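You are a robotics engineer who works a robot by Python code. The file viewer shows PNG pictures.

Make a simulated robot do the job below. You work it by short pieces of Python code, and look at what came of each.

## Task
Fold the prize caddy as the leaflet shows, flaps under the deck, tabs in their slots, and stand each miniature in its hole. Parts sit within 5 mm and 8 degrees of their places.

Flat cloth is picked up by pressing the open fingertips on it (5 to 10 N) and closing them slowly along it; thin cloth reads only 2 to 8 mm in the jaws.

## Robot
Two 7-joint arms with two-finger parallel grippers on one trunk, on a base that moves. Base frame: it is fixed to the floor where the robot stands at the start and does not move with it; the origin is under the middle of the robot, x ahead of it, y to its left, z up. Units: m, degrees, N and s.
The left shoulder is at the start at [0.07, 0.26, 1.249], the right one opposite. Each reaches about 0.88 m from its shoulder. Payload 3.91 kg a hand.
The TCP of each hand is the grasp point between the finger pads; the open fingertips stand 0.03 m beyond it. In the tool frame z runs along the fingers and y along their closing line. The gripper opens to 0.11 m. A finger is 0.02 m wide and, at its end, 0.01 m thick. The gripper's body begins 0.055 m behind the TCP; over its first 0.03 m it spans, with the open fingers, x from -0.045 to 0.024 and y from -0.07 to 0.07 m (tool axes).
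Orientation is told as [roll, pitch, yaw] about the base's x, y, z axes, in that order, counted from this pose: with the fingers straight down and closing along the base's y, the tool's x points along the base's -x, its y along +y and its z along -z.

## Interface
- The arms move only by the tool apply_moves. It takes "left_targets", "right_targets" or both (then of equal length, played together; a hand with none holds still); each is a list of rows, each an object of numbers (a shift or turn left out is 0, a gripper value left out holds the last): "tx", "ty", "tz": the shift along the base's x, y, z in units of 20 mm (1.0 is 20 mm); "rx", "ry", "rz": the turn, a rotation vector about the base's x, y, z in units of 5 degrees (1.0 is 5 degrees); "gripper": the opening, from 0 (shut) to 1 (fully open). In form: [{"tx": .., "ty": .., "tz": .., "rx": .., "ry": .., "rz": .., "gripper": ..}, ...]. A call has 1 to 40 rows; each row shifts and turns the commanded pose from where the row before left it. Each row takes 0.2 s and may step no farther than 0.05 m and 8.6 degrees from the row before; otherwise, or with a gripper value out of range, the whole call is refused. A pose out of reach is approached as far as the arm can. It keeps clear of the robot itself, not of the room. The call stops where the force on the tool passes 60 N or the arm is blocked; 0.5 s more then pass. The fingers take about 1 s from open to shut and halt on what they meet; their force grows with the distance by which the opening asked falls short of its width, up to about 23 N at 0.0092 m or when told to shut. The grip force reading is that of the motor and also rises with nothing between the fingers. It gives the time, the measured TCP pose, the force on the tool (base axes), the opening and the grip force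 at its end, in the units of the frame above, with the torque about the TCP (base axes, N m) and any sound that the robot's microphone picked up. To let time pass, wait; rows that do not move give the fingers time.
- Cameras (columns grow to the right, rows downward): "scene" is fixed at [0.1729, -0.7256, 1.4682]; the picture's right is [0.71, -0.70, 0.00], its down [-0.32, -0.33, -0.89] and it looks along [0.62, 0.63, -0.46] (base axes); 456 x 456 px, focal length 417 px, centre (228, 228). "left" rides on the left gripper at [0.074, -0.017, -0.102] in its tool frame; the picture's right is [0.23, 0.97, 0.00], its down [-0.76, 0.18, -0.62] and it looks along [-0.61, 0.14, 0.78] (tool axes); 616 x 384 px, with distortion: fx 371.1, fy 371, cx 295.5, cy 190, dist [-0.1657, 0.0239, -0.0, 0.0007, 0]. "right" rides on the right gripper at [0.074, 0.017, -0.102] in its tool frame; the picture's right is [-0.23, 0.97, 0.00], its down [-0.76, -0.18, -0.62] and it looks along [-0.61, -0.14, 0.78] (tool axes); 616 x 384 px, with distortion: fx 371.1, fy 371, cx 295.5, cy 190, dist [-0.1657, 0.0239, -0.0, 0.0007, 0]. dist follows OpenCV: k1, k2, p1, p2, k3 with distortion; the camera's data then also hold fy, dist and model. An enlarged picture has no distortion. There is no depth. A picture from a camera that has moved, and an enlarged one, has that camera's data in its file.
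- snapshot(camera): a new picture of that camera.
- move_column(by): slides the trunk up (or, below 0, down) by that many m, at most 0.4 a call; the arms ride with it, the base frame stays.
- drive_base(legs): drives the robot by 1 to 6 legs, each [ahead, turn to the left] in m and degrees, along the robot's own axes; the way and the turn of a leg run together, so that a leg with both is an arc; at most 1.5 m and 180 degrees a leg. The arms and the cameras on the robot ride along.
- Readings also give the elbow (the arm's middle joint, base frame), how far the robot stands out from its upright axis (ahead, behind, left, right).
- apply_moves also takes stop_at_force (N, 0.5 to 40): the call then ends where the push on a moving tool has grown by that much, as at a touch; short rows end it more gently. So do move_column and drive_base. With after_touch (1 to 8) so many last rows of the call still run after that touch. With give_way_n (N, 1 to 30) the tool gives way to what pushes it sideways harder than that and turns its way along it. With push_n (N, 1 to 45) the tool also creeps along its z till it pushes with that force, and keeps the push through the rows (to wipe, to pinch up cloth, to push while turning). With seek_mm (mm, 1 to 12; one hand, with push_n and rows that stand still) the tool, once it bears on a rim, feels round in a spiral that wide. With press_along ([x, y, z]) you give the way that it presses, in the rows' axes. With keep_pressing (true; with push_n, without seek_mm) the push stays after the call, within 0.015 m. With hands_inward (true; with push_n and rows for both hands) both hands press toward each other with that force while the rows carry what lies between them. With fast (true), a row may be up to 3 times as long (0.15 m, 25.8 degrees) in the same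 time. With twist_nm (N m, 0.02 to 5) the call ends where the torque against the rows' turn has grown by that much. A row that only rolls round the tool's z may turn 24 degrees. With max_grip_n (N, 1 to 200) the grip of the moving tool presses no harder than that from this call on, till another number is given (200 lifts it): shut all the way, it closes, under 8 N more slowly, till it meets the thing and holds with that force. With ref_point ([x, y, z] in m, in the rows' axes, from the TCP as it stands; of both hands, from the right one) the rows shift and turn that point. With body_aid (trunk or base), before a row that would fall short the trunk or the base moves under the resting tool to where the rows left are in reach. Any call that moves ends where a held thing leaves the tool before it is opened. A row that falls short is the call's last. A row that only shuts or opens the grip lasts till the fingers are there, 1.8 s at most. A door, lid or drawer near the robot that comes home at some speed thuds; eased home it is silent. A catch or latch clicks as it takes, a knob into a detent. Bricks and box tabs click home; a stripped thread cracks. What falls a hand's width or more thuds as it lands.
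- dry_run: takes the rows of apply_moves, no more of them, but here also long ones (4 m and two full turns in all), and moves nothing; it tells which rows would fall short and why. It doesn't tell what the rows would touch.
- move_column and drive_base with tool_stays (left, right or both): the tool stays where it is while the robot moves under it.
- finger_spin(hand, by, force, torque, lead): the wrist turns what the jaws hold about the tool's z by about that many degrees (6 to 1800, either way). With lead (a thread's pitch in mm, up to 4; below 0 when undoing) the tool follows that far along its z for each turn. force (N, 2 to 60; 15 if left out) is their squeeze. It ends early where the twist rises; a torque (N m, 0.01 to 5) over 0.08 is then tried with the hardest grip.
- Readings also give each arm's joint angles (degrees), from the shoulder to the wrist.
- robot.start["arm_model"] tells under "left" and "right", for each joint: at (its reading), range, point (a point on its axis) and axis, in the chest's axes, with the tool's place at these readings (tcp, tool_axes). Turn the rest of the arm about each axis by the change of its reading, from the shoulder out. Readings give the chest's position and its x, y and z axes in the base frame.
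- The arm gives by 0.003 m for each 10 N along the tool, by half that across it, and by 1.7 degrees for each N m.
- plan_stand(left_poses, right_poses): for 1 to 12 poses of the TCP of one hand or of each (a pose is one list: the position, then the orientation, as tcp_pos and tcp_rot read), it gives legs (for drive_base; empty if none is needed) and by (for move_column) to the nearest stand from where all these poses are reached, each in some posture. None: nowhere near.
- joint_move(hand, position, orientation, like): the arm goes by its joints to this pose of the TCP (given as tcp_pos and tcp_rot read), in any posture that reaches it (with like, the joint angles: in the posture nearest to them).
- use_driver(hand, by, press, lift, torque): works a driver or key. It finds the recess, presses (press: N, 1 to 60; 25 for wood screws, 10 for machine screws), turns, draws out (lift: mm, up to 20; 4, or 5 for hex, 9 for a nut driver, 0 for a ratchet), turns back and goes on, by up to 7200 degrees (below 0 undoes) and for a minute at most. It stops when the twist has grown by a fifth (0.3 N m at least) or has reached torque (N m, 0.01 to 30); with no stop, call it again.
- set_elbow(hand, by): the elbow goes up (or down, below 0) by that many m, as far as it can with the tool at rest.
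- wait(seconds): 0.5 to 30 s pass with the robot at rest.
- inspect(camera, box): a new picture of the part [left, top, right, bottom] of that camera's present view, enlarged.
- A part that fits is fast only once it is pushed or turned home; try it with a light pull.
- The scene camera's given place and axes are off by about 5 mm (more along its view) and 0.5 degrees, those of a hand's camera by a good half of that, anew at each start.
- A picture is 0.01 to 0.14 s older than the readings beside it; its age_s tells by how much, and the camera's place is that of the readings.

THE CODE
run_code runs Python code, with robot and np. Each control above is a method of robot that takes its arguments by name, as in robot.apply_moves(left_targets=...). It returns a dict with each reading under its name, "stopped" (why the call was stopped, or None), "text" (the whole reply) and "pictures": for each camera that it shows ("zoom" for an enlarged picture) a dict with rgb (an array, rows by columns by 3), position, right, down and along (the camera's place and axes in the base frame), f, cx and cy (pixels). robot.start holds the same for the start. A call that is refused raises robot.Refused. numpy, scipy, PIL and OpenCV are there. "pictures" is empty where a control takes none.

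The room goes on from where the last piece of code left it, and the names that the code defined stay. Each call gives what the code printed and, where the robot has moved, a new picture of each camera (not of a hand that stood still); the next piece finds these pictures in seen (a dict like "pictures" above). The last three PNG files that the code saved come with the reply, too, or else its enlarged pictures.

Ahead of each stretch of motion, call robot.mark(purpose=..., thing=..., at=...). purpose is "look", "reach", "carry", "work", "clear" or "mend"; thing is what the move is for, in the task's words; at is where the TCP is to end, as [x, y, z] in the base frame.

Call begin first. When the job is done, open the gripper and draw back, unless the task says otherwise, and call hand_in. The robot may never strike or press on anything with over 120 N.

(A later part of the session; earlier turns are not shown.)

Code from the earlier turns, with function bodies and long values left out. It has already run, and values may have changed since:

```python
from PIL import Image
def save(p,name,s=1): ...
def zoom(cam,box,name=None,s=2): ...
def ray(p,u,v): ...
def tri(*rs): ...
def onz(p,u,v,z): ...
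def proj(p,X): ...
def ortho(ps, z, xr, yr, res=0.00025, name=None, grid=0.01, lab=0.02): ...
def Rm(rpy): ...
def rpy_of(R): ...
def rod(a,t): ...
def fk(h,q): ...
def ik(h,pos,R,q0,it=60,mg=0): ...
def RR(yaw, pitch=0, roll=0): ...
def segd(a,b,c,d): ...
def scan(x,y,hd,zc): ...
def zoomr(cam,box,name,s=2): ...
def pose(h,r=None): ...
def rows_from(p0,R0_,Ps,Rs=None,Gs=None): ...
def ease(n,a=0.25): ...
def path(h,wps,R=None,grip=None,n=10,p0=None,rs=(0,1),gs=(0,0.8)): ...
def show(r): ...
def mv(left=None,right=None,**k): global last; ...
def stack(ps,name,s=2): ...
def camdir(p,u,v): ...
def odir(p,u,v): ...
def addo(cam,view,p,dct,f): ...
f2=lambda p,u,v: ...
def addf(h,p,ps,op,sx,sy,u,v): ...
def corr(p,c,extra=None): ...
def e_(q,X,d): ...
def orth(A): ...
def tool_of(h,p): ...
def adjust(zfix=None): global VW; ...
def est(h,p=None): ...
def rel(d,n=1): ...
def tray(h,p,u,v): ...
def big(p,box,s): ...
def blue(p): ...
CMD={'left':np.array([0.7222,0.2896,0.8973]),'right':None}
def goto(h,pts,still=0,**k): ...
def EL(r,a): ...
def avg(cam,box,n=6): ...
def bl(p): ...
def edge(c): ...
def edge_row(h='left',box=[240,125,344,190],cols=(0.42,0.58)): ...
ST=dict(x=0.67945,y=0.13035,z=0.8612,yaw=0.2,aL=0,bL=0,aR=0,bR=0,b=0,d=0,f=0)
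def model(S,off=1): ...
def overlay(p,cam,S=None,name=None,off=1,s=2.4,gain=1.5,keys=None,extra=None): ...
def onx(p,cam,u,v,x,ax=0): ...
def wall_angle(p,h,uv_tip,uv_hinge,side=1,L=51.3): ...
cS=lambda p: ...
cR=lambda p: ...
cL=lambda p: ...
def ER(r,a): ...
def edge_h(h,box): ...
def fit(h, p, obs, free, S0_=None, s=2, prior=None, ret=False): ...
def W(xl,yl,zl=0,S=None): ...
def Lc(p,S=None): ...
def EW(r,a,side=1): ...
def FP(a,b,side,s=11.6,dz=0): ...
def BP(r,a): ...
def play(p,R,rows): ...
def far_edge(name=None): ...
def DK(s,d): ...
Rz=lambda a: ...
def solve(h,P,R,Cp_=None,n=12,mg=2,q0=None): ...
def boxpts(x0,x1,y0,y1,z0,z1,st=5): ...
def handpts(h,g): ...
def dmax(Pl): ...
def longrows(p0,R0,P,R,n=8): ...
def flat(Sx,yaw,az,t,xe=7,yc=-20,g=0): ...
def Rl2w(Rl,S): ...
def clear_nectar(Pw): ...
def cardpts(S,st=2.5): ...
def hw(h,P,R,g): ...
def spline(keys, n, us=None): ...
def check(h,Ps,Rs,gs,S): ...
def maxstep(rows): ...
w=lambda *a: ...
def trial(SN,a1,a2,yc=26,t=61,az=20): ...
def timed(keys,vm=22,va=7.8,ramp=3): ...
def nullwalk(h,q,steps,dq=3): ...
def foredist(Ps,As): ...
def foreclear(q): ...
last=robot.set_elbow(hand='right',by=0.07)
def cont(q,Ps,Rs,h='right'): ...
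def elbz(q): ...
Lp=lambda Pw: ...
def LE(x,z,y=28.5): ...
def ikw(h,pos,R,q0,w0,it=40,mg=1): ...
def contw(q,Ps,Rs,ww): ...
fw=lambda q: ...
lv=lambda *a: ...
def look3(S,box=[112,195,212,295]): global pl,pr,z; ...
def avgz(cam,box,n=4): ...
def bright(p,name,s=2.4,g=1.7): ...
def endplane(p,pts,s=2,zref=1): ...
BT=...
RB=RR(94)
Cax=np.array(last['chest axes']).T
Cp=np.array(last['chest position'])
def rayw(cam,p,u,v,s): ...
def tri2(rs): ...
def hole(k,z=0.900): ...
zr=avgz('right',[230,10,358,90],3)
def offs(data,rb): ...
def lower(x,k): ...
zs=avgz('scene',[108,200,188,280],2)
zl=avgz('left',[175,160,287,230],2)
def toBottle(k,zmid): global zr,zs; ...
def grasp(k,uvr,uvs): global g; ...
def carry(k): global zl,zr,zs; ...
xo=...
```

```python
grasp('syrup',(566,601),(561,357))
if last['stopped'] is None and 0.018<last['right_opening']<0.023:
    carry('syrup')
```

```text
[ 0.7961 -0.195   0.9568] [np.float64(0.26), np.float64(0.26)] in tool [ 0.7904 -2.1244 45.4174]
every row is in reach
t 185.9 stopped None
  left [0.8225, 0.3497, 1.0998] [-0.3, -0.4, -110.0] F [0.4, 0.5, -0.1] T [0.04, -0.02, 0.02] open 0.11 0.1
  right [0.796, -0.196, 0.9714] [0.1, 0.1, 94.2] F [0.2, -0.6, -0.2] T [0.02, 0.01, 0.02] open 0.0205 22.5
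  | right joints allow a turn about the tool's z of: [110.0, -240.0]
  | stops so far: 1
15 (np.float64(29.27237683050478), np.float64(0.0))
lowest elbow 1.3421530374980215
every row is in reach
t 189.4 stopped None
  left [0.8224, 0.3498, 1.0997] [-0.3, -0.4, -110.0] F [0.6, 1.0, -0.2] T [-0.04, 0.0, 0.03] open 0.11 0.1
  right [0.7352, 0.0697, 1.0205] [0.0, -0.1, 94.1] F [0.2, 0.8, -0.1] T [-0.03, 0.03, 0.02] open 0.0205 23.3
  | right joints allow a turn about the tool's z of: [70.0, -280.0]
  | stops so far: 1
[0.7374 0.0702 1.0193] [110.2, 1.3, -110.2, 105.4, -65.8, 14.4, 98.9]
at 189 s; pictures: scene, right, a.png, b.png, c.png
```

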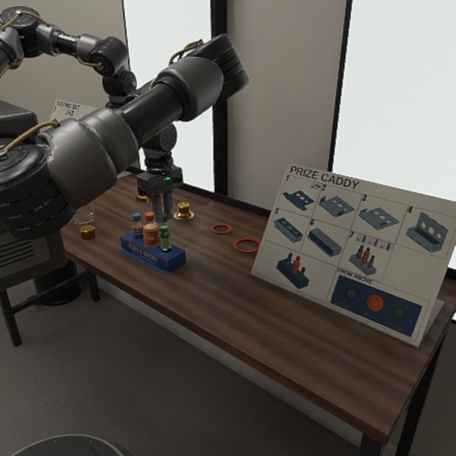

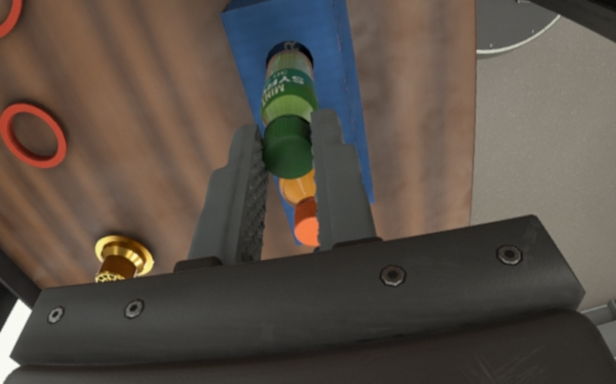

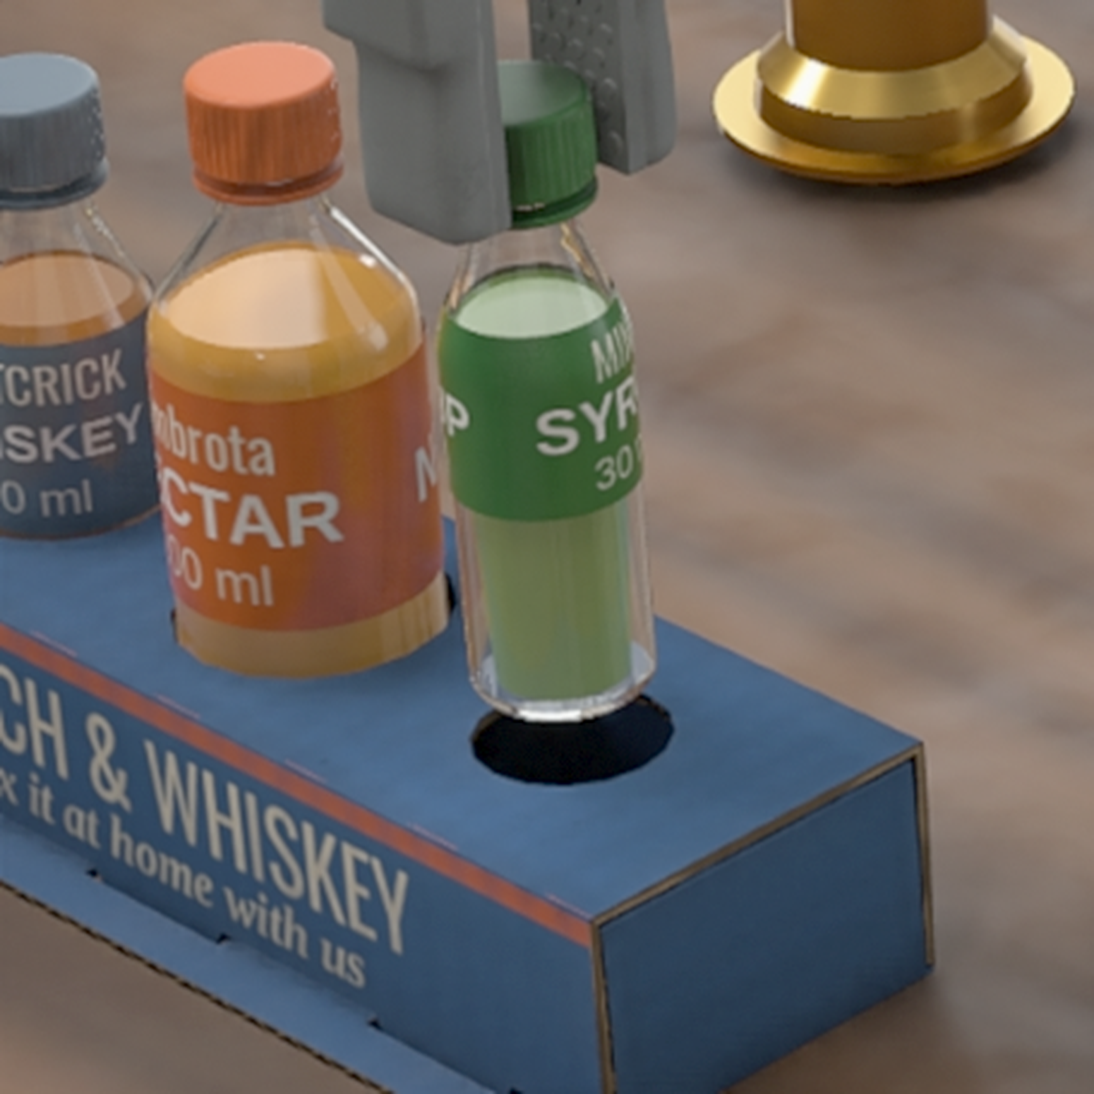

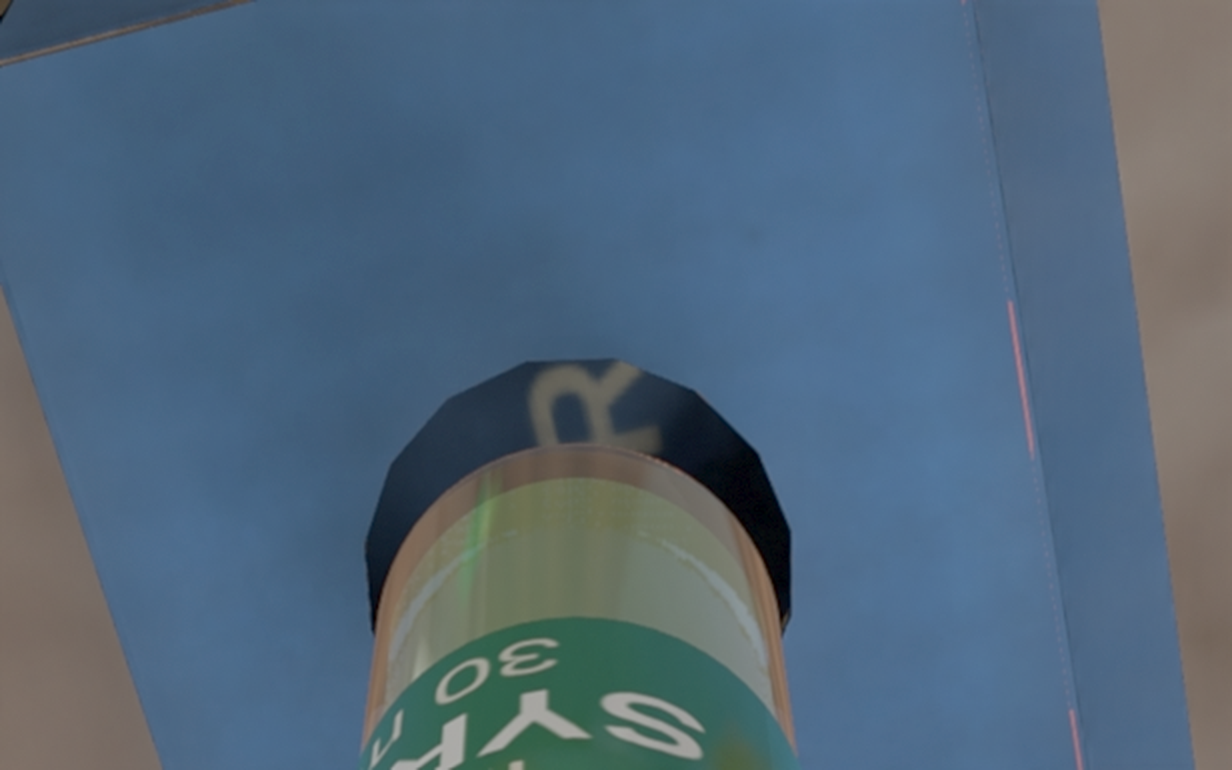

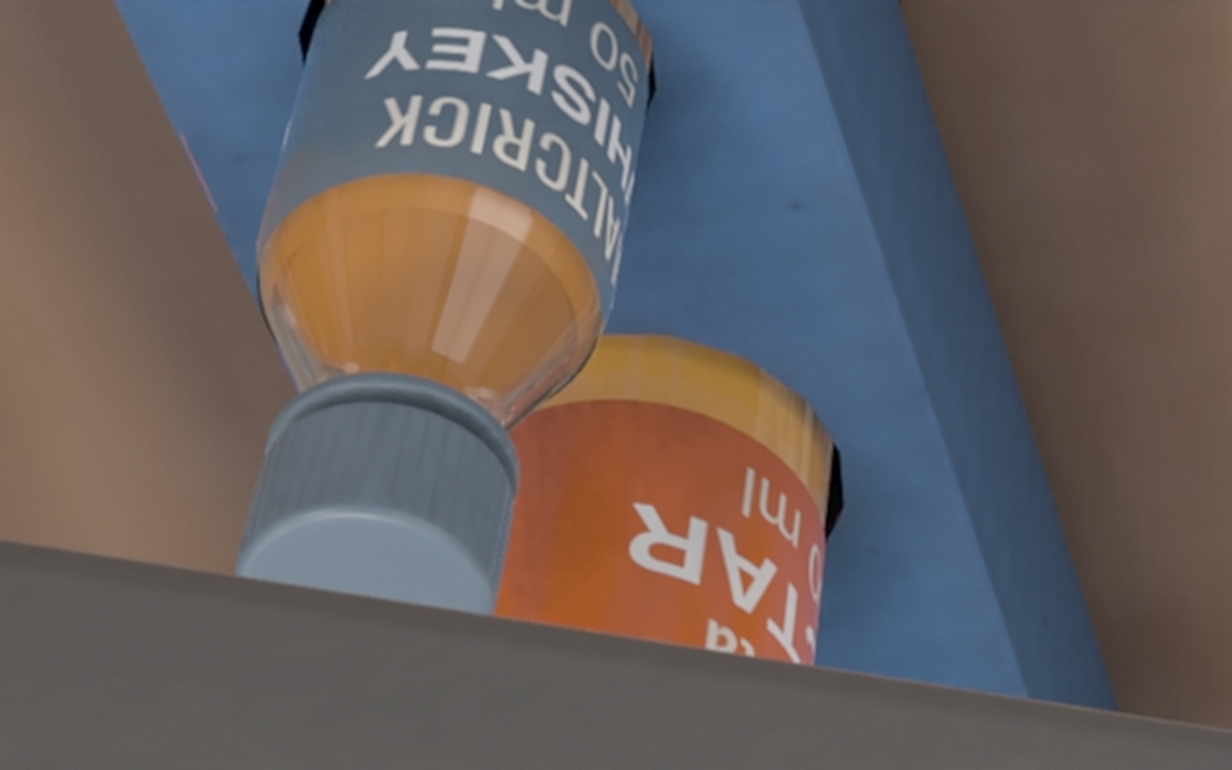

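```python
xo=offs([('right',zr,2,[(364,546),(390,464),(447,400),(526,362),(615,358),(695,390),(758,451),(790,531),(791,612)],[(380,600),(410,528),(460,480),(520,451),(580,443),(650,455),(715,495),(755,550),(778,610)]),
('scene',zs,2.4,[(471,742),(478,762),(510,779),(565,784),(620,776),(658,755),(673,730)],[(469,678),(487,703),(530,720),(580,720),(630,701),(656,665)])],13.4)
if np.hypot(*xo[:2])<3 and 7<xo[2]<11.5:
    xo[2]-=1.2;xo[:2]*=0.85
    lower(xo,'syrup')
    za=avgz('scene',[108,200,188,280],2);bright(za,'a.png',2.4,1.5)
```

```text
bottle-hole dx,dy [0.15 1.17] height 9.3 hole r 14.93 rms 0.1 centres [737.2  69.6 737.4  71.2]
t 192.5 stopped None
  left [0.8223, 0.3498, 1.0998] [-0.3, -0.4, -110.0] F [0.4, 0.1, 0.4] T [-0.01, 0.02, -0.02] open 0.11 0.0
  right [0.7371, 0.0688, 0.9737] [0.1, 0.0, 94.2] F [-0.6, 0.2, 1.6] T [0.04, 0.06, 0.0] open 0.0205 23.3
  | left_mean force: [0.2, 0.27, -0.19]
  | right_mean force: [0.1, 0.53, 1.81]
  | right joints allow a turn about the tool's z of: [70.0, -280.0]
  | stops so far: 1
[0.7373 0.0692 0.9723]
at 193 s; pictures: scene, right, a.png
```

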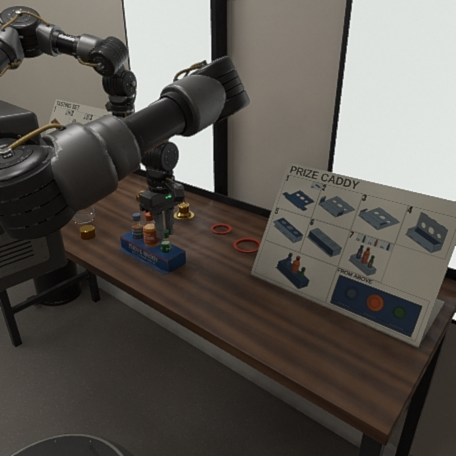

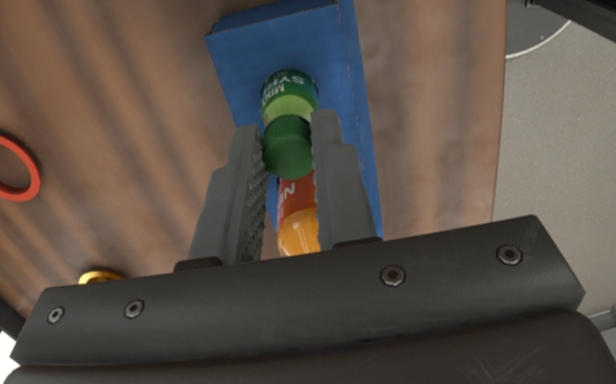

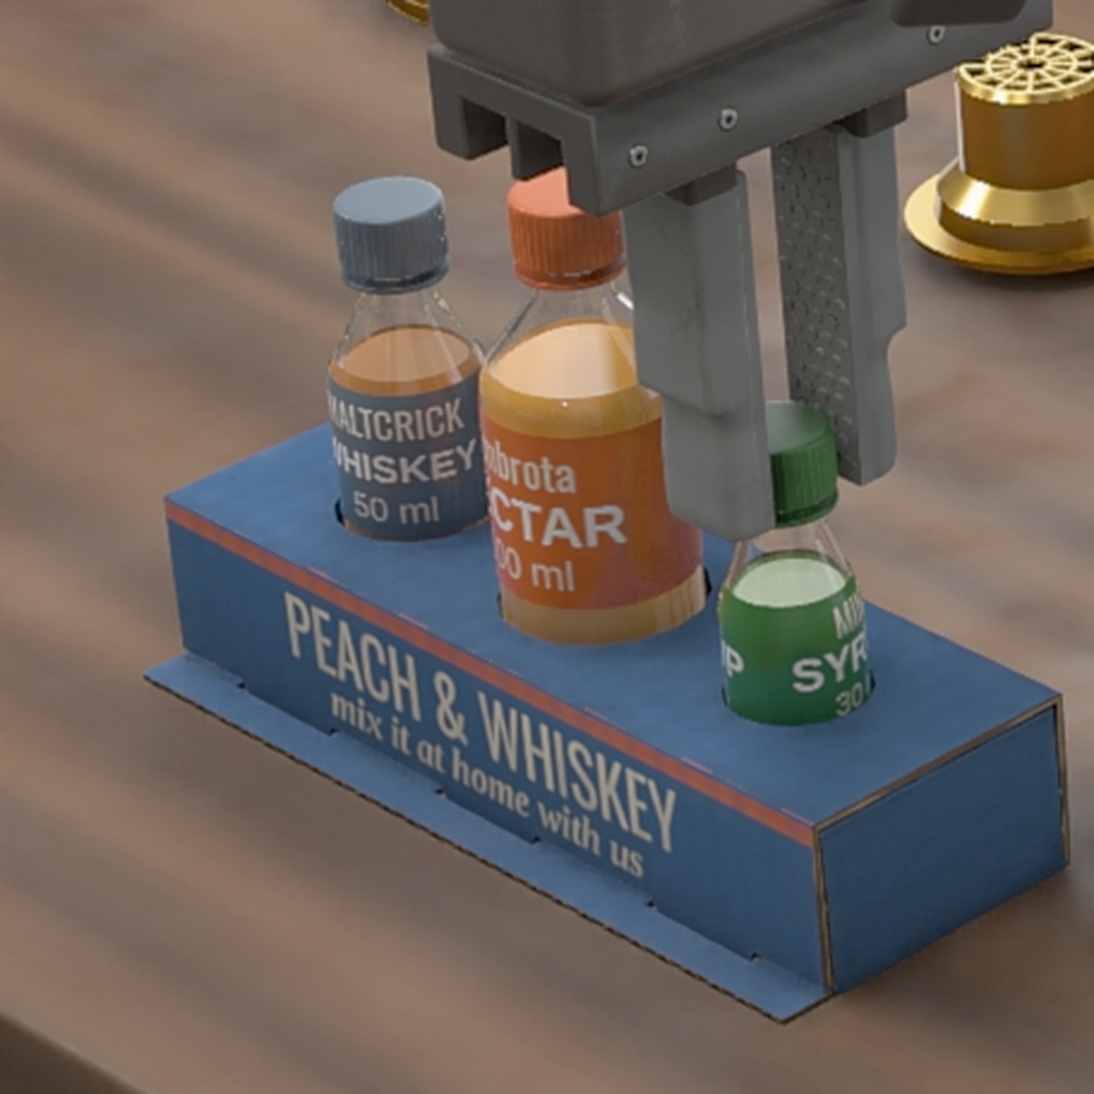

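```python
pr_,Rr_=pose('right');end=np.array([0.755,-0.07,1.12])
Ps,Rs,u=timed([(0,pr_,Rr_),(0.2,pr_+[0,-0.004,0.04],Rr_),(1,end,Rr_)],vm=34)
rr=[dict(gripper=0.05/0.11)]+rows_from(pr_,Rr_,Ps,None,[None if x<0.15 else 0.11 for x in u])
d=robot.dry_run(right_targets=rr);print(d['text'])
if d['text'].startswith('every'):
    robot.mark(purpose='clear',thing='syrup miniature',at=[float(x) for x in end])
    mv(right=rr)
    za=avgz('scene',[108,200,188,280],3);bright(za,'a.png',2.4,1.5)
    zr=avgz('right',[170,90,442,260],2);bright(zr,'b.png',2,1.5)
    zl=avgz('left',[130,120,338,250],2);bright(zl,'c.png',2,1.5)
```

```text
every row is in reach
t 195.5 stopped None
  left [0.8224, 0.3495, 1.0999] [-0.3, -0.4, -110.0] F [-0.2, -0.5, -0.5] T [0.01, -0.01, -0.02] open 0.11 0.1
  right [0.7562, -0.0707, 1.1178] [0.1, 0.0, 94.2] F [-0.1, 0.3, 0.2] T [0.01, -0.02, -0.01] open 0.1103 0.2
  | right joints allow a turn about the tool's z of: [80.0, -260.0]
  | stops so far: 1
at 196 s; pictures: scene, right, a.png, b.png, c.png
```

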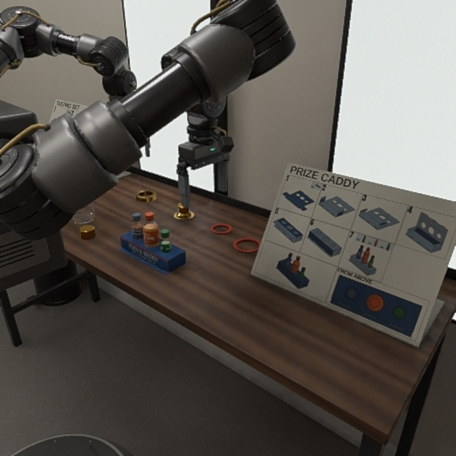

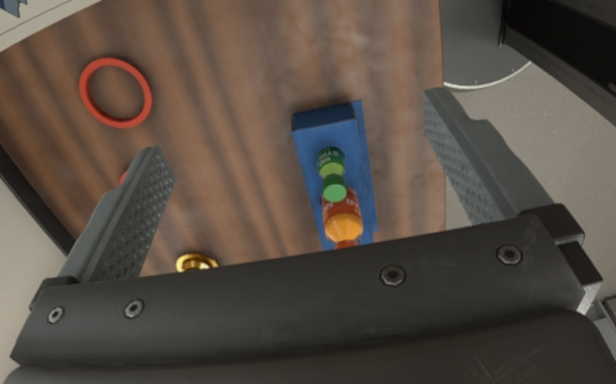

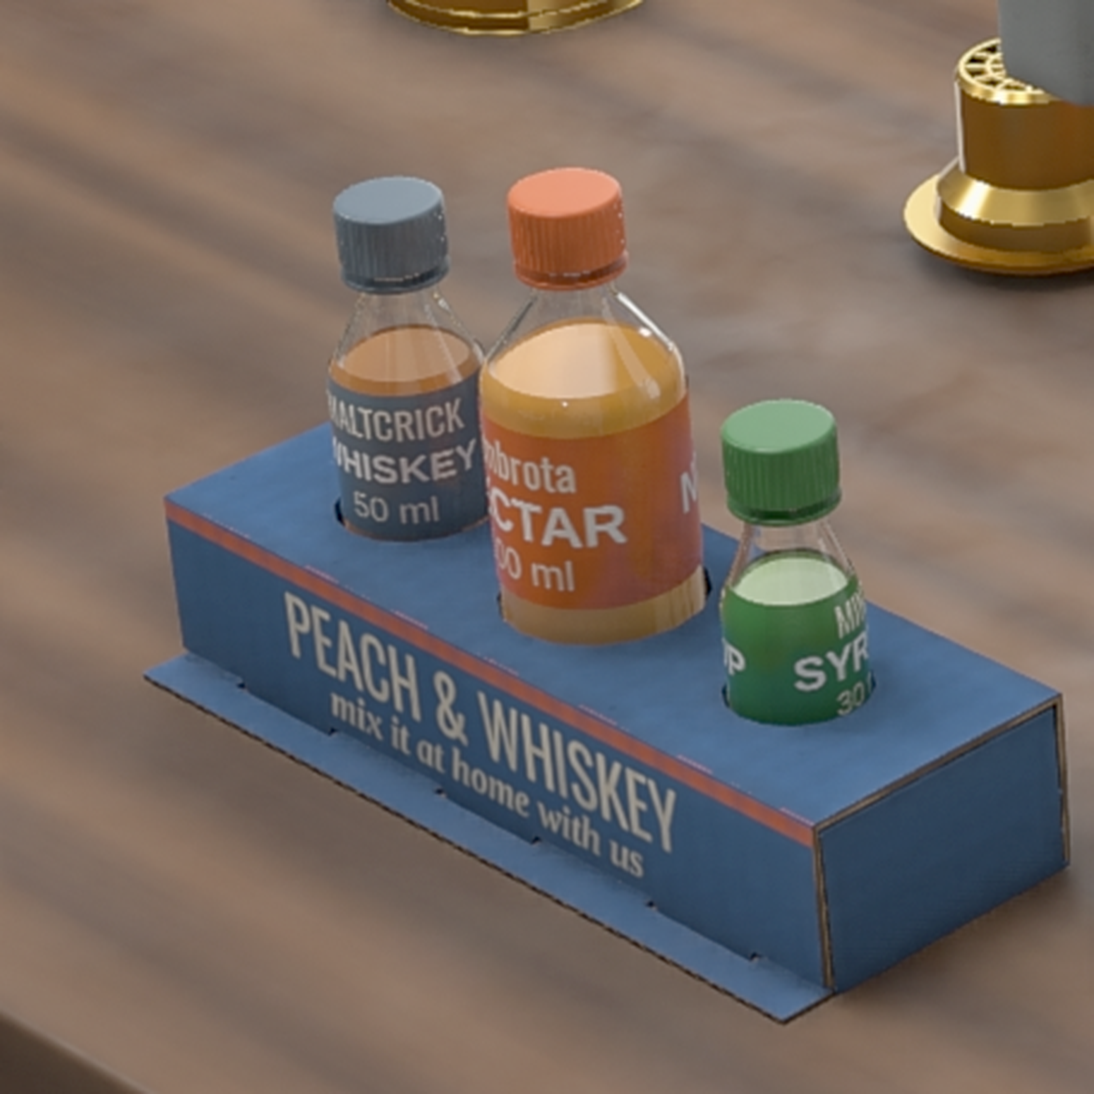

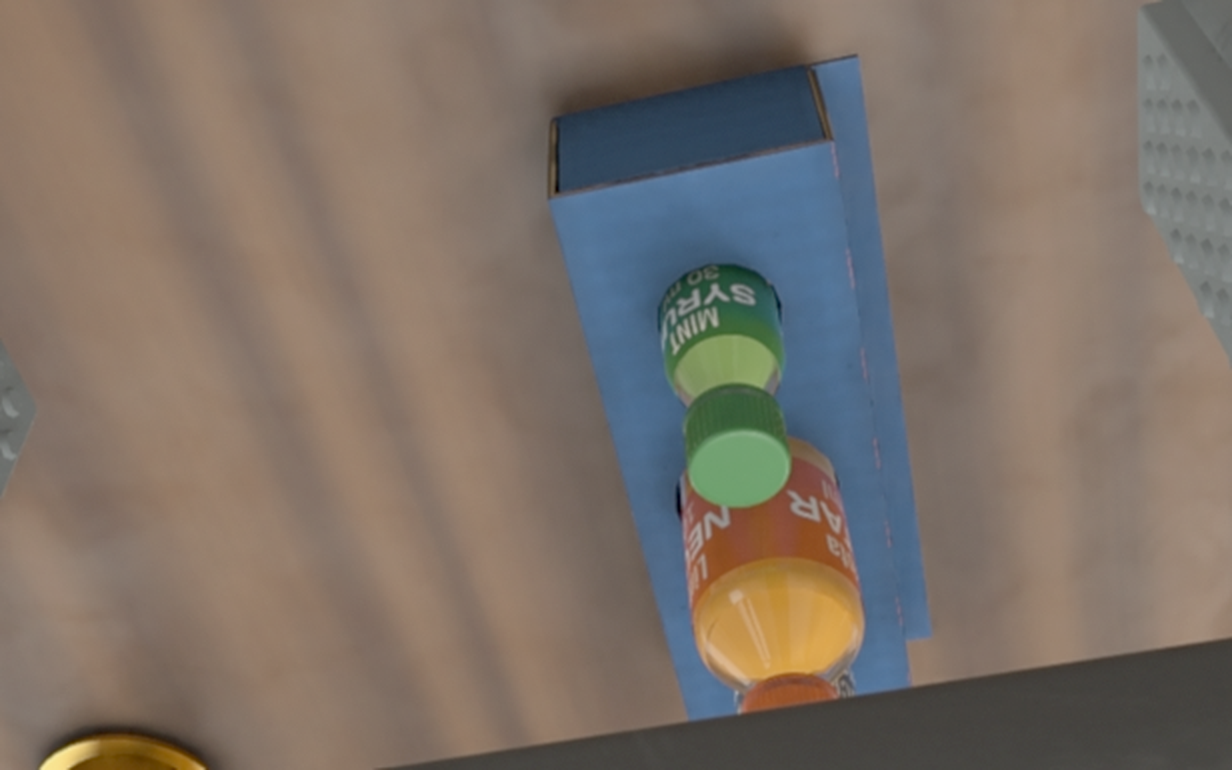

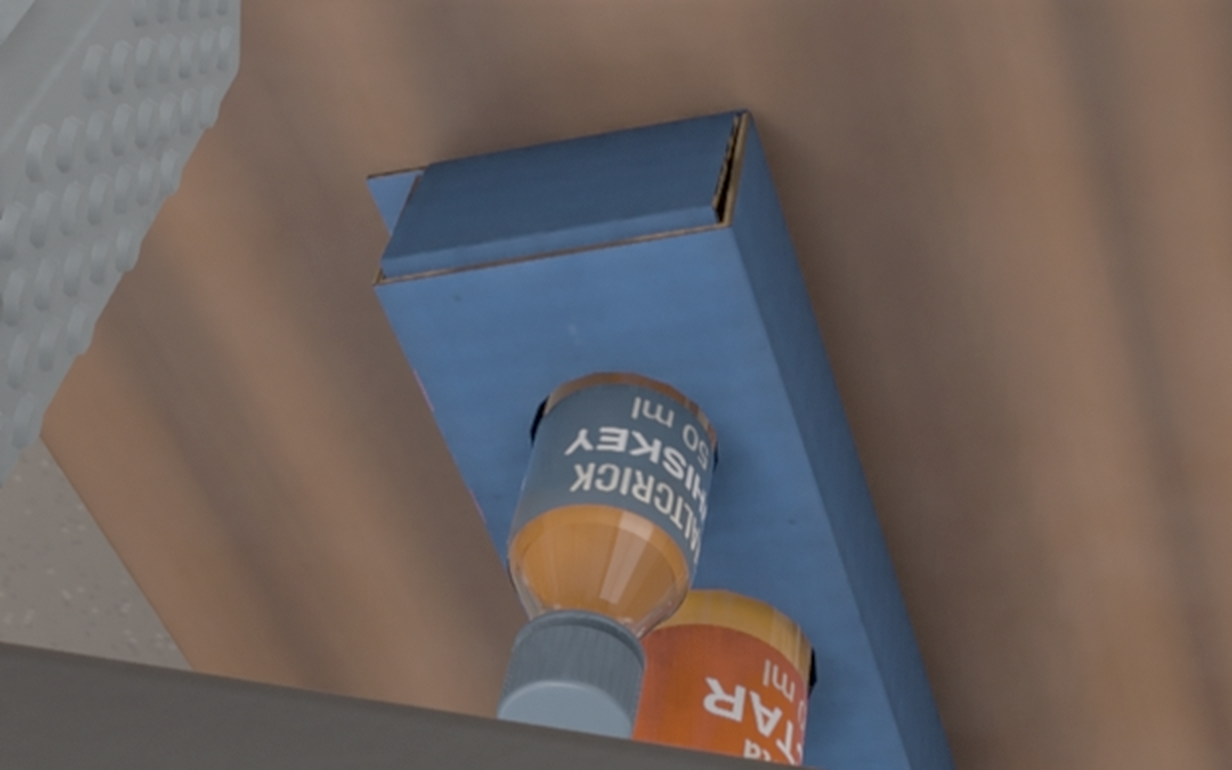

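```python
for k,uv in (('whiskey',(388,200)),('nectar',(565,192)),('syrup',(779,427))):
    o,d=rayw('scene',za,*uv,2.4);h=hole(k,BT[k][2]+0.002);X=o+d*((h-o)[:2]@d[:2])/(d[:2]@d[:2]);print(k,'cap off its place, mm',((X-h)*1000).round(1))
S4,_=fit('scene',za,[('base',0,1,782,1019),('base',1,1,144,675),('deck',0,-1,1058,692),('deck',1,-1,816,825),('deck',2,-1,166,497)],['x','y','yaw','b','d'],ST,2.4)
a=robot.start['pictures']['scene']['rgb'];b=robot.snapshot(camera='scene')['pictures']['scene']['rgb']
Image.fromarray(np.hstack([a,b])).resize((1824,912),Image.LANCZOS).save('a.png')
```

```text
whiskey cap off its place, mm [ 0.6 -0.3 -0.2]
nectar cap off its place, mm [-0.2  0.1 -0.2]
syrup cap off its place, mm [ 0.1 -0.1 -1. ]
{'x': 0.6893, 'y': 0.1268, 'yaw': 4.4996, 'b': 89.3774, 'd': 91.0363} res [ 1.1  0.4 -1.4 -1.1  1.   0.1 -1.   0.8  0.2 -0.8] camoff [-0. -0. -0.]
at 196 s; pictures: a.png
```

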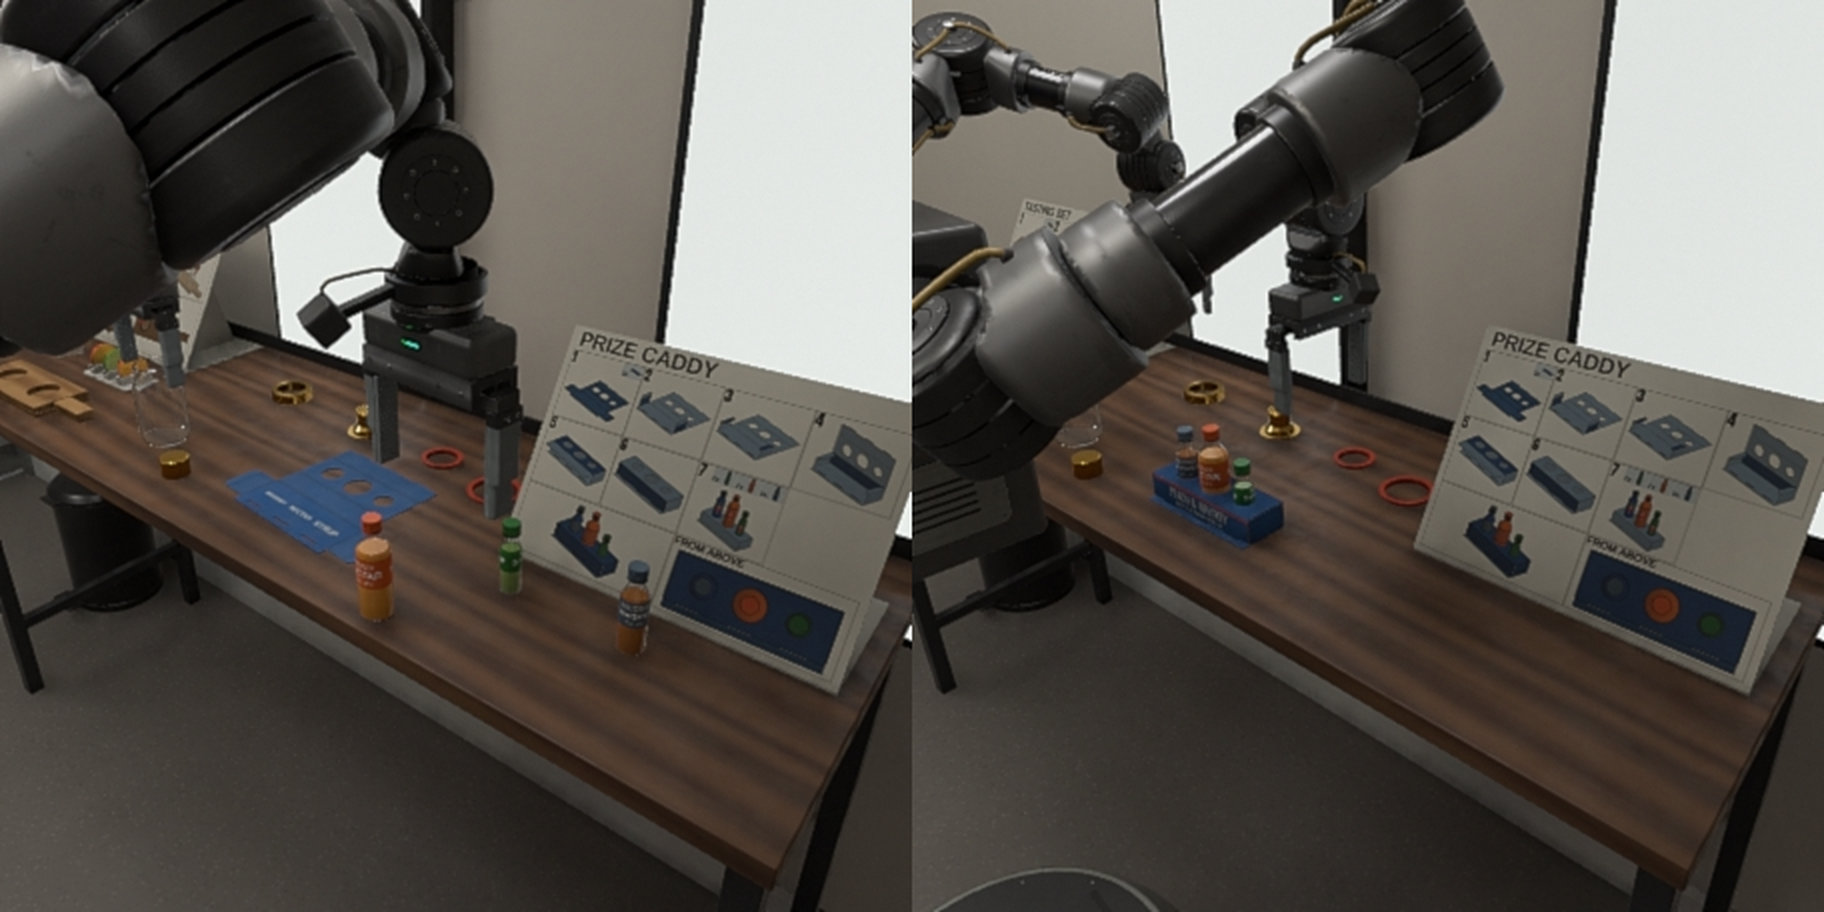

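Request:
hand_in()

```text
Handed in.
```

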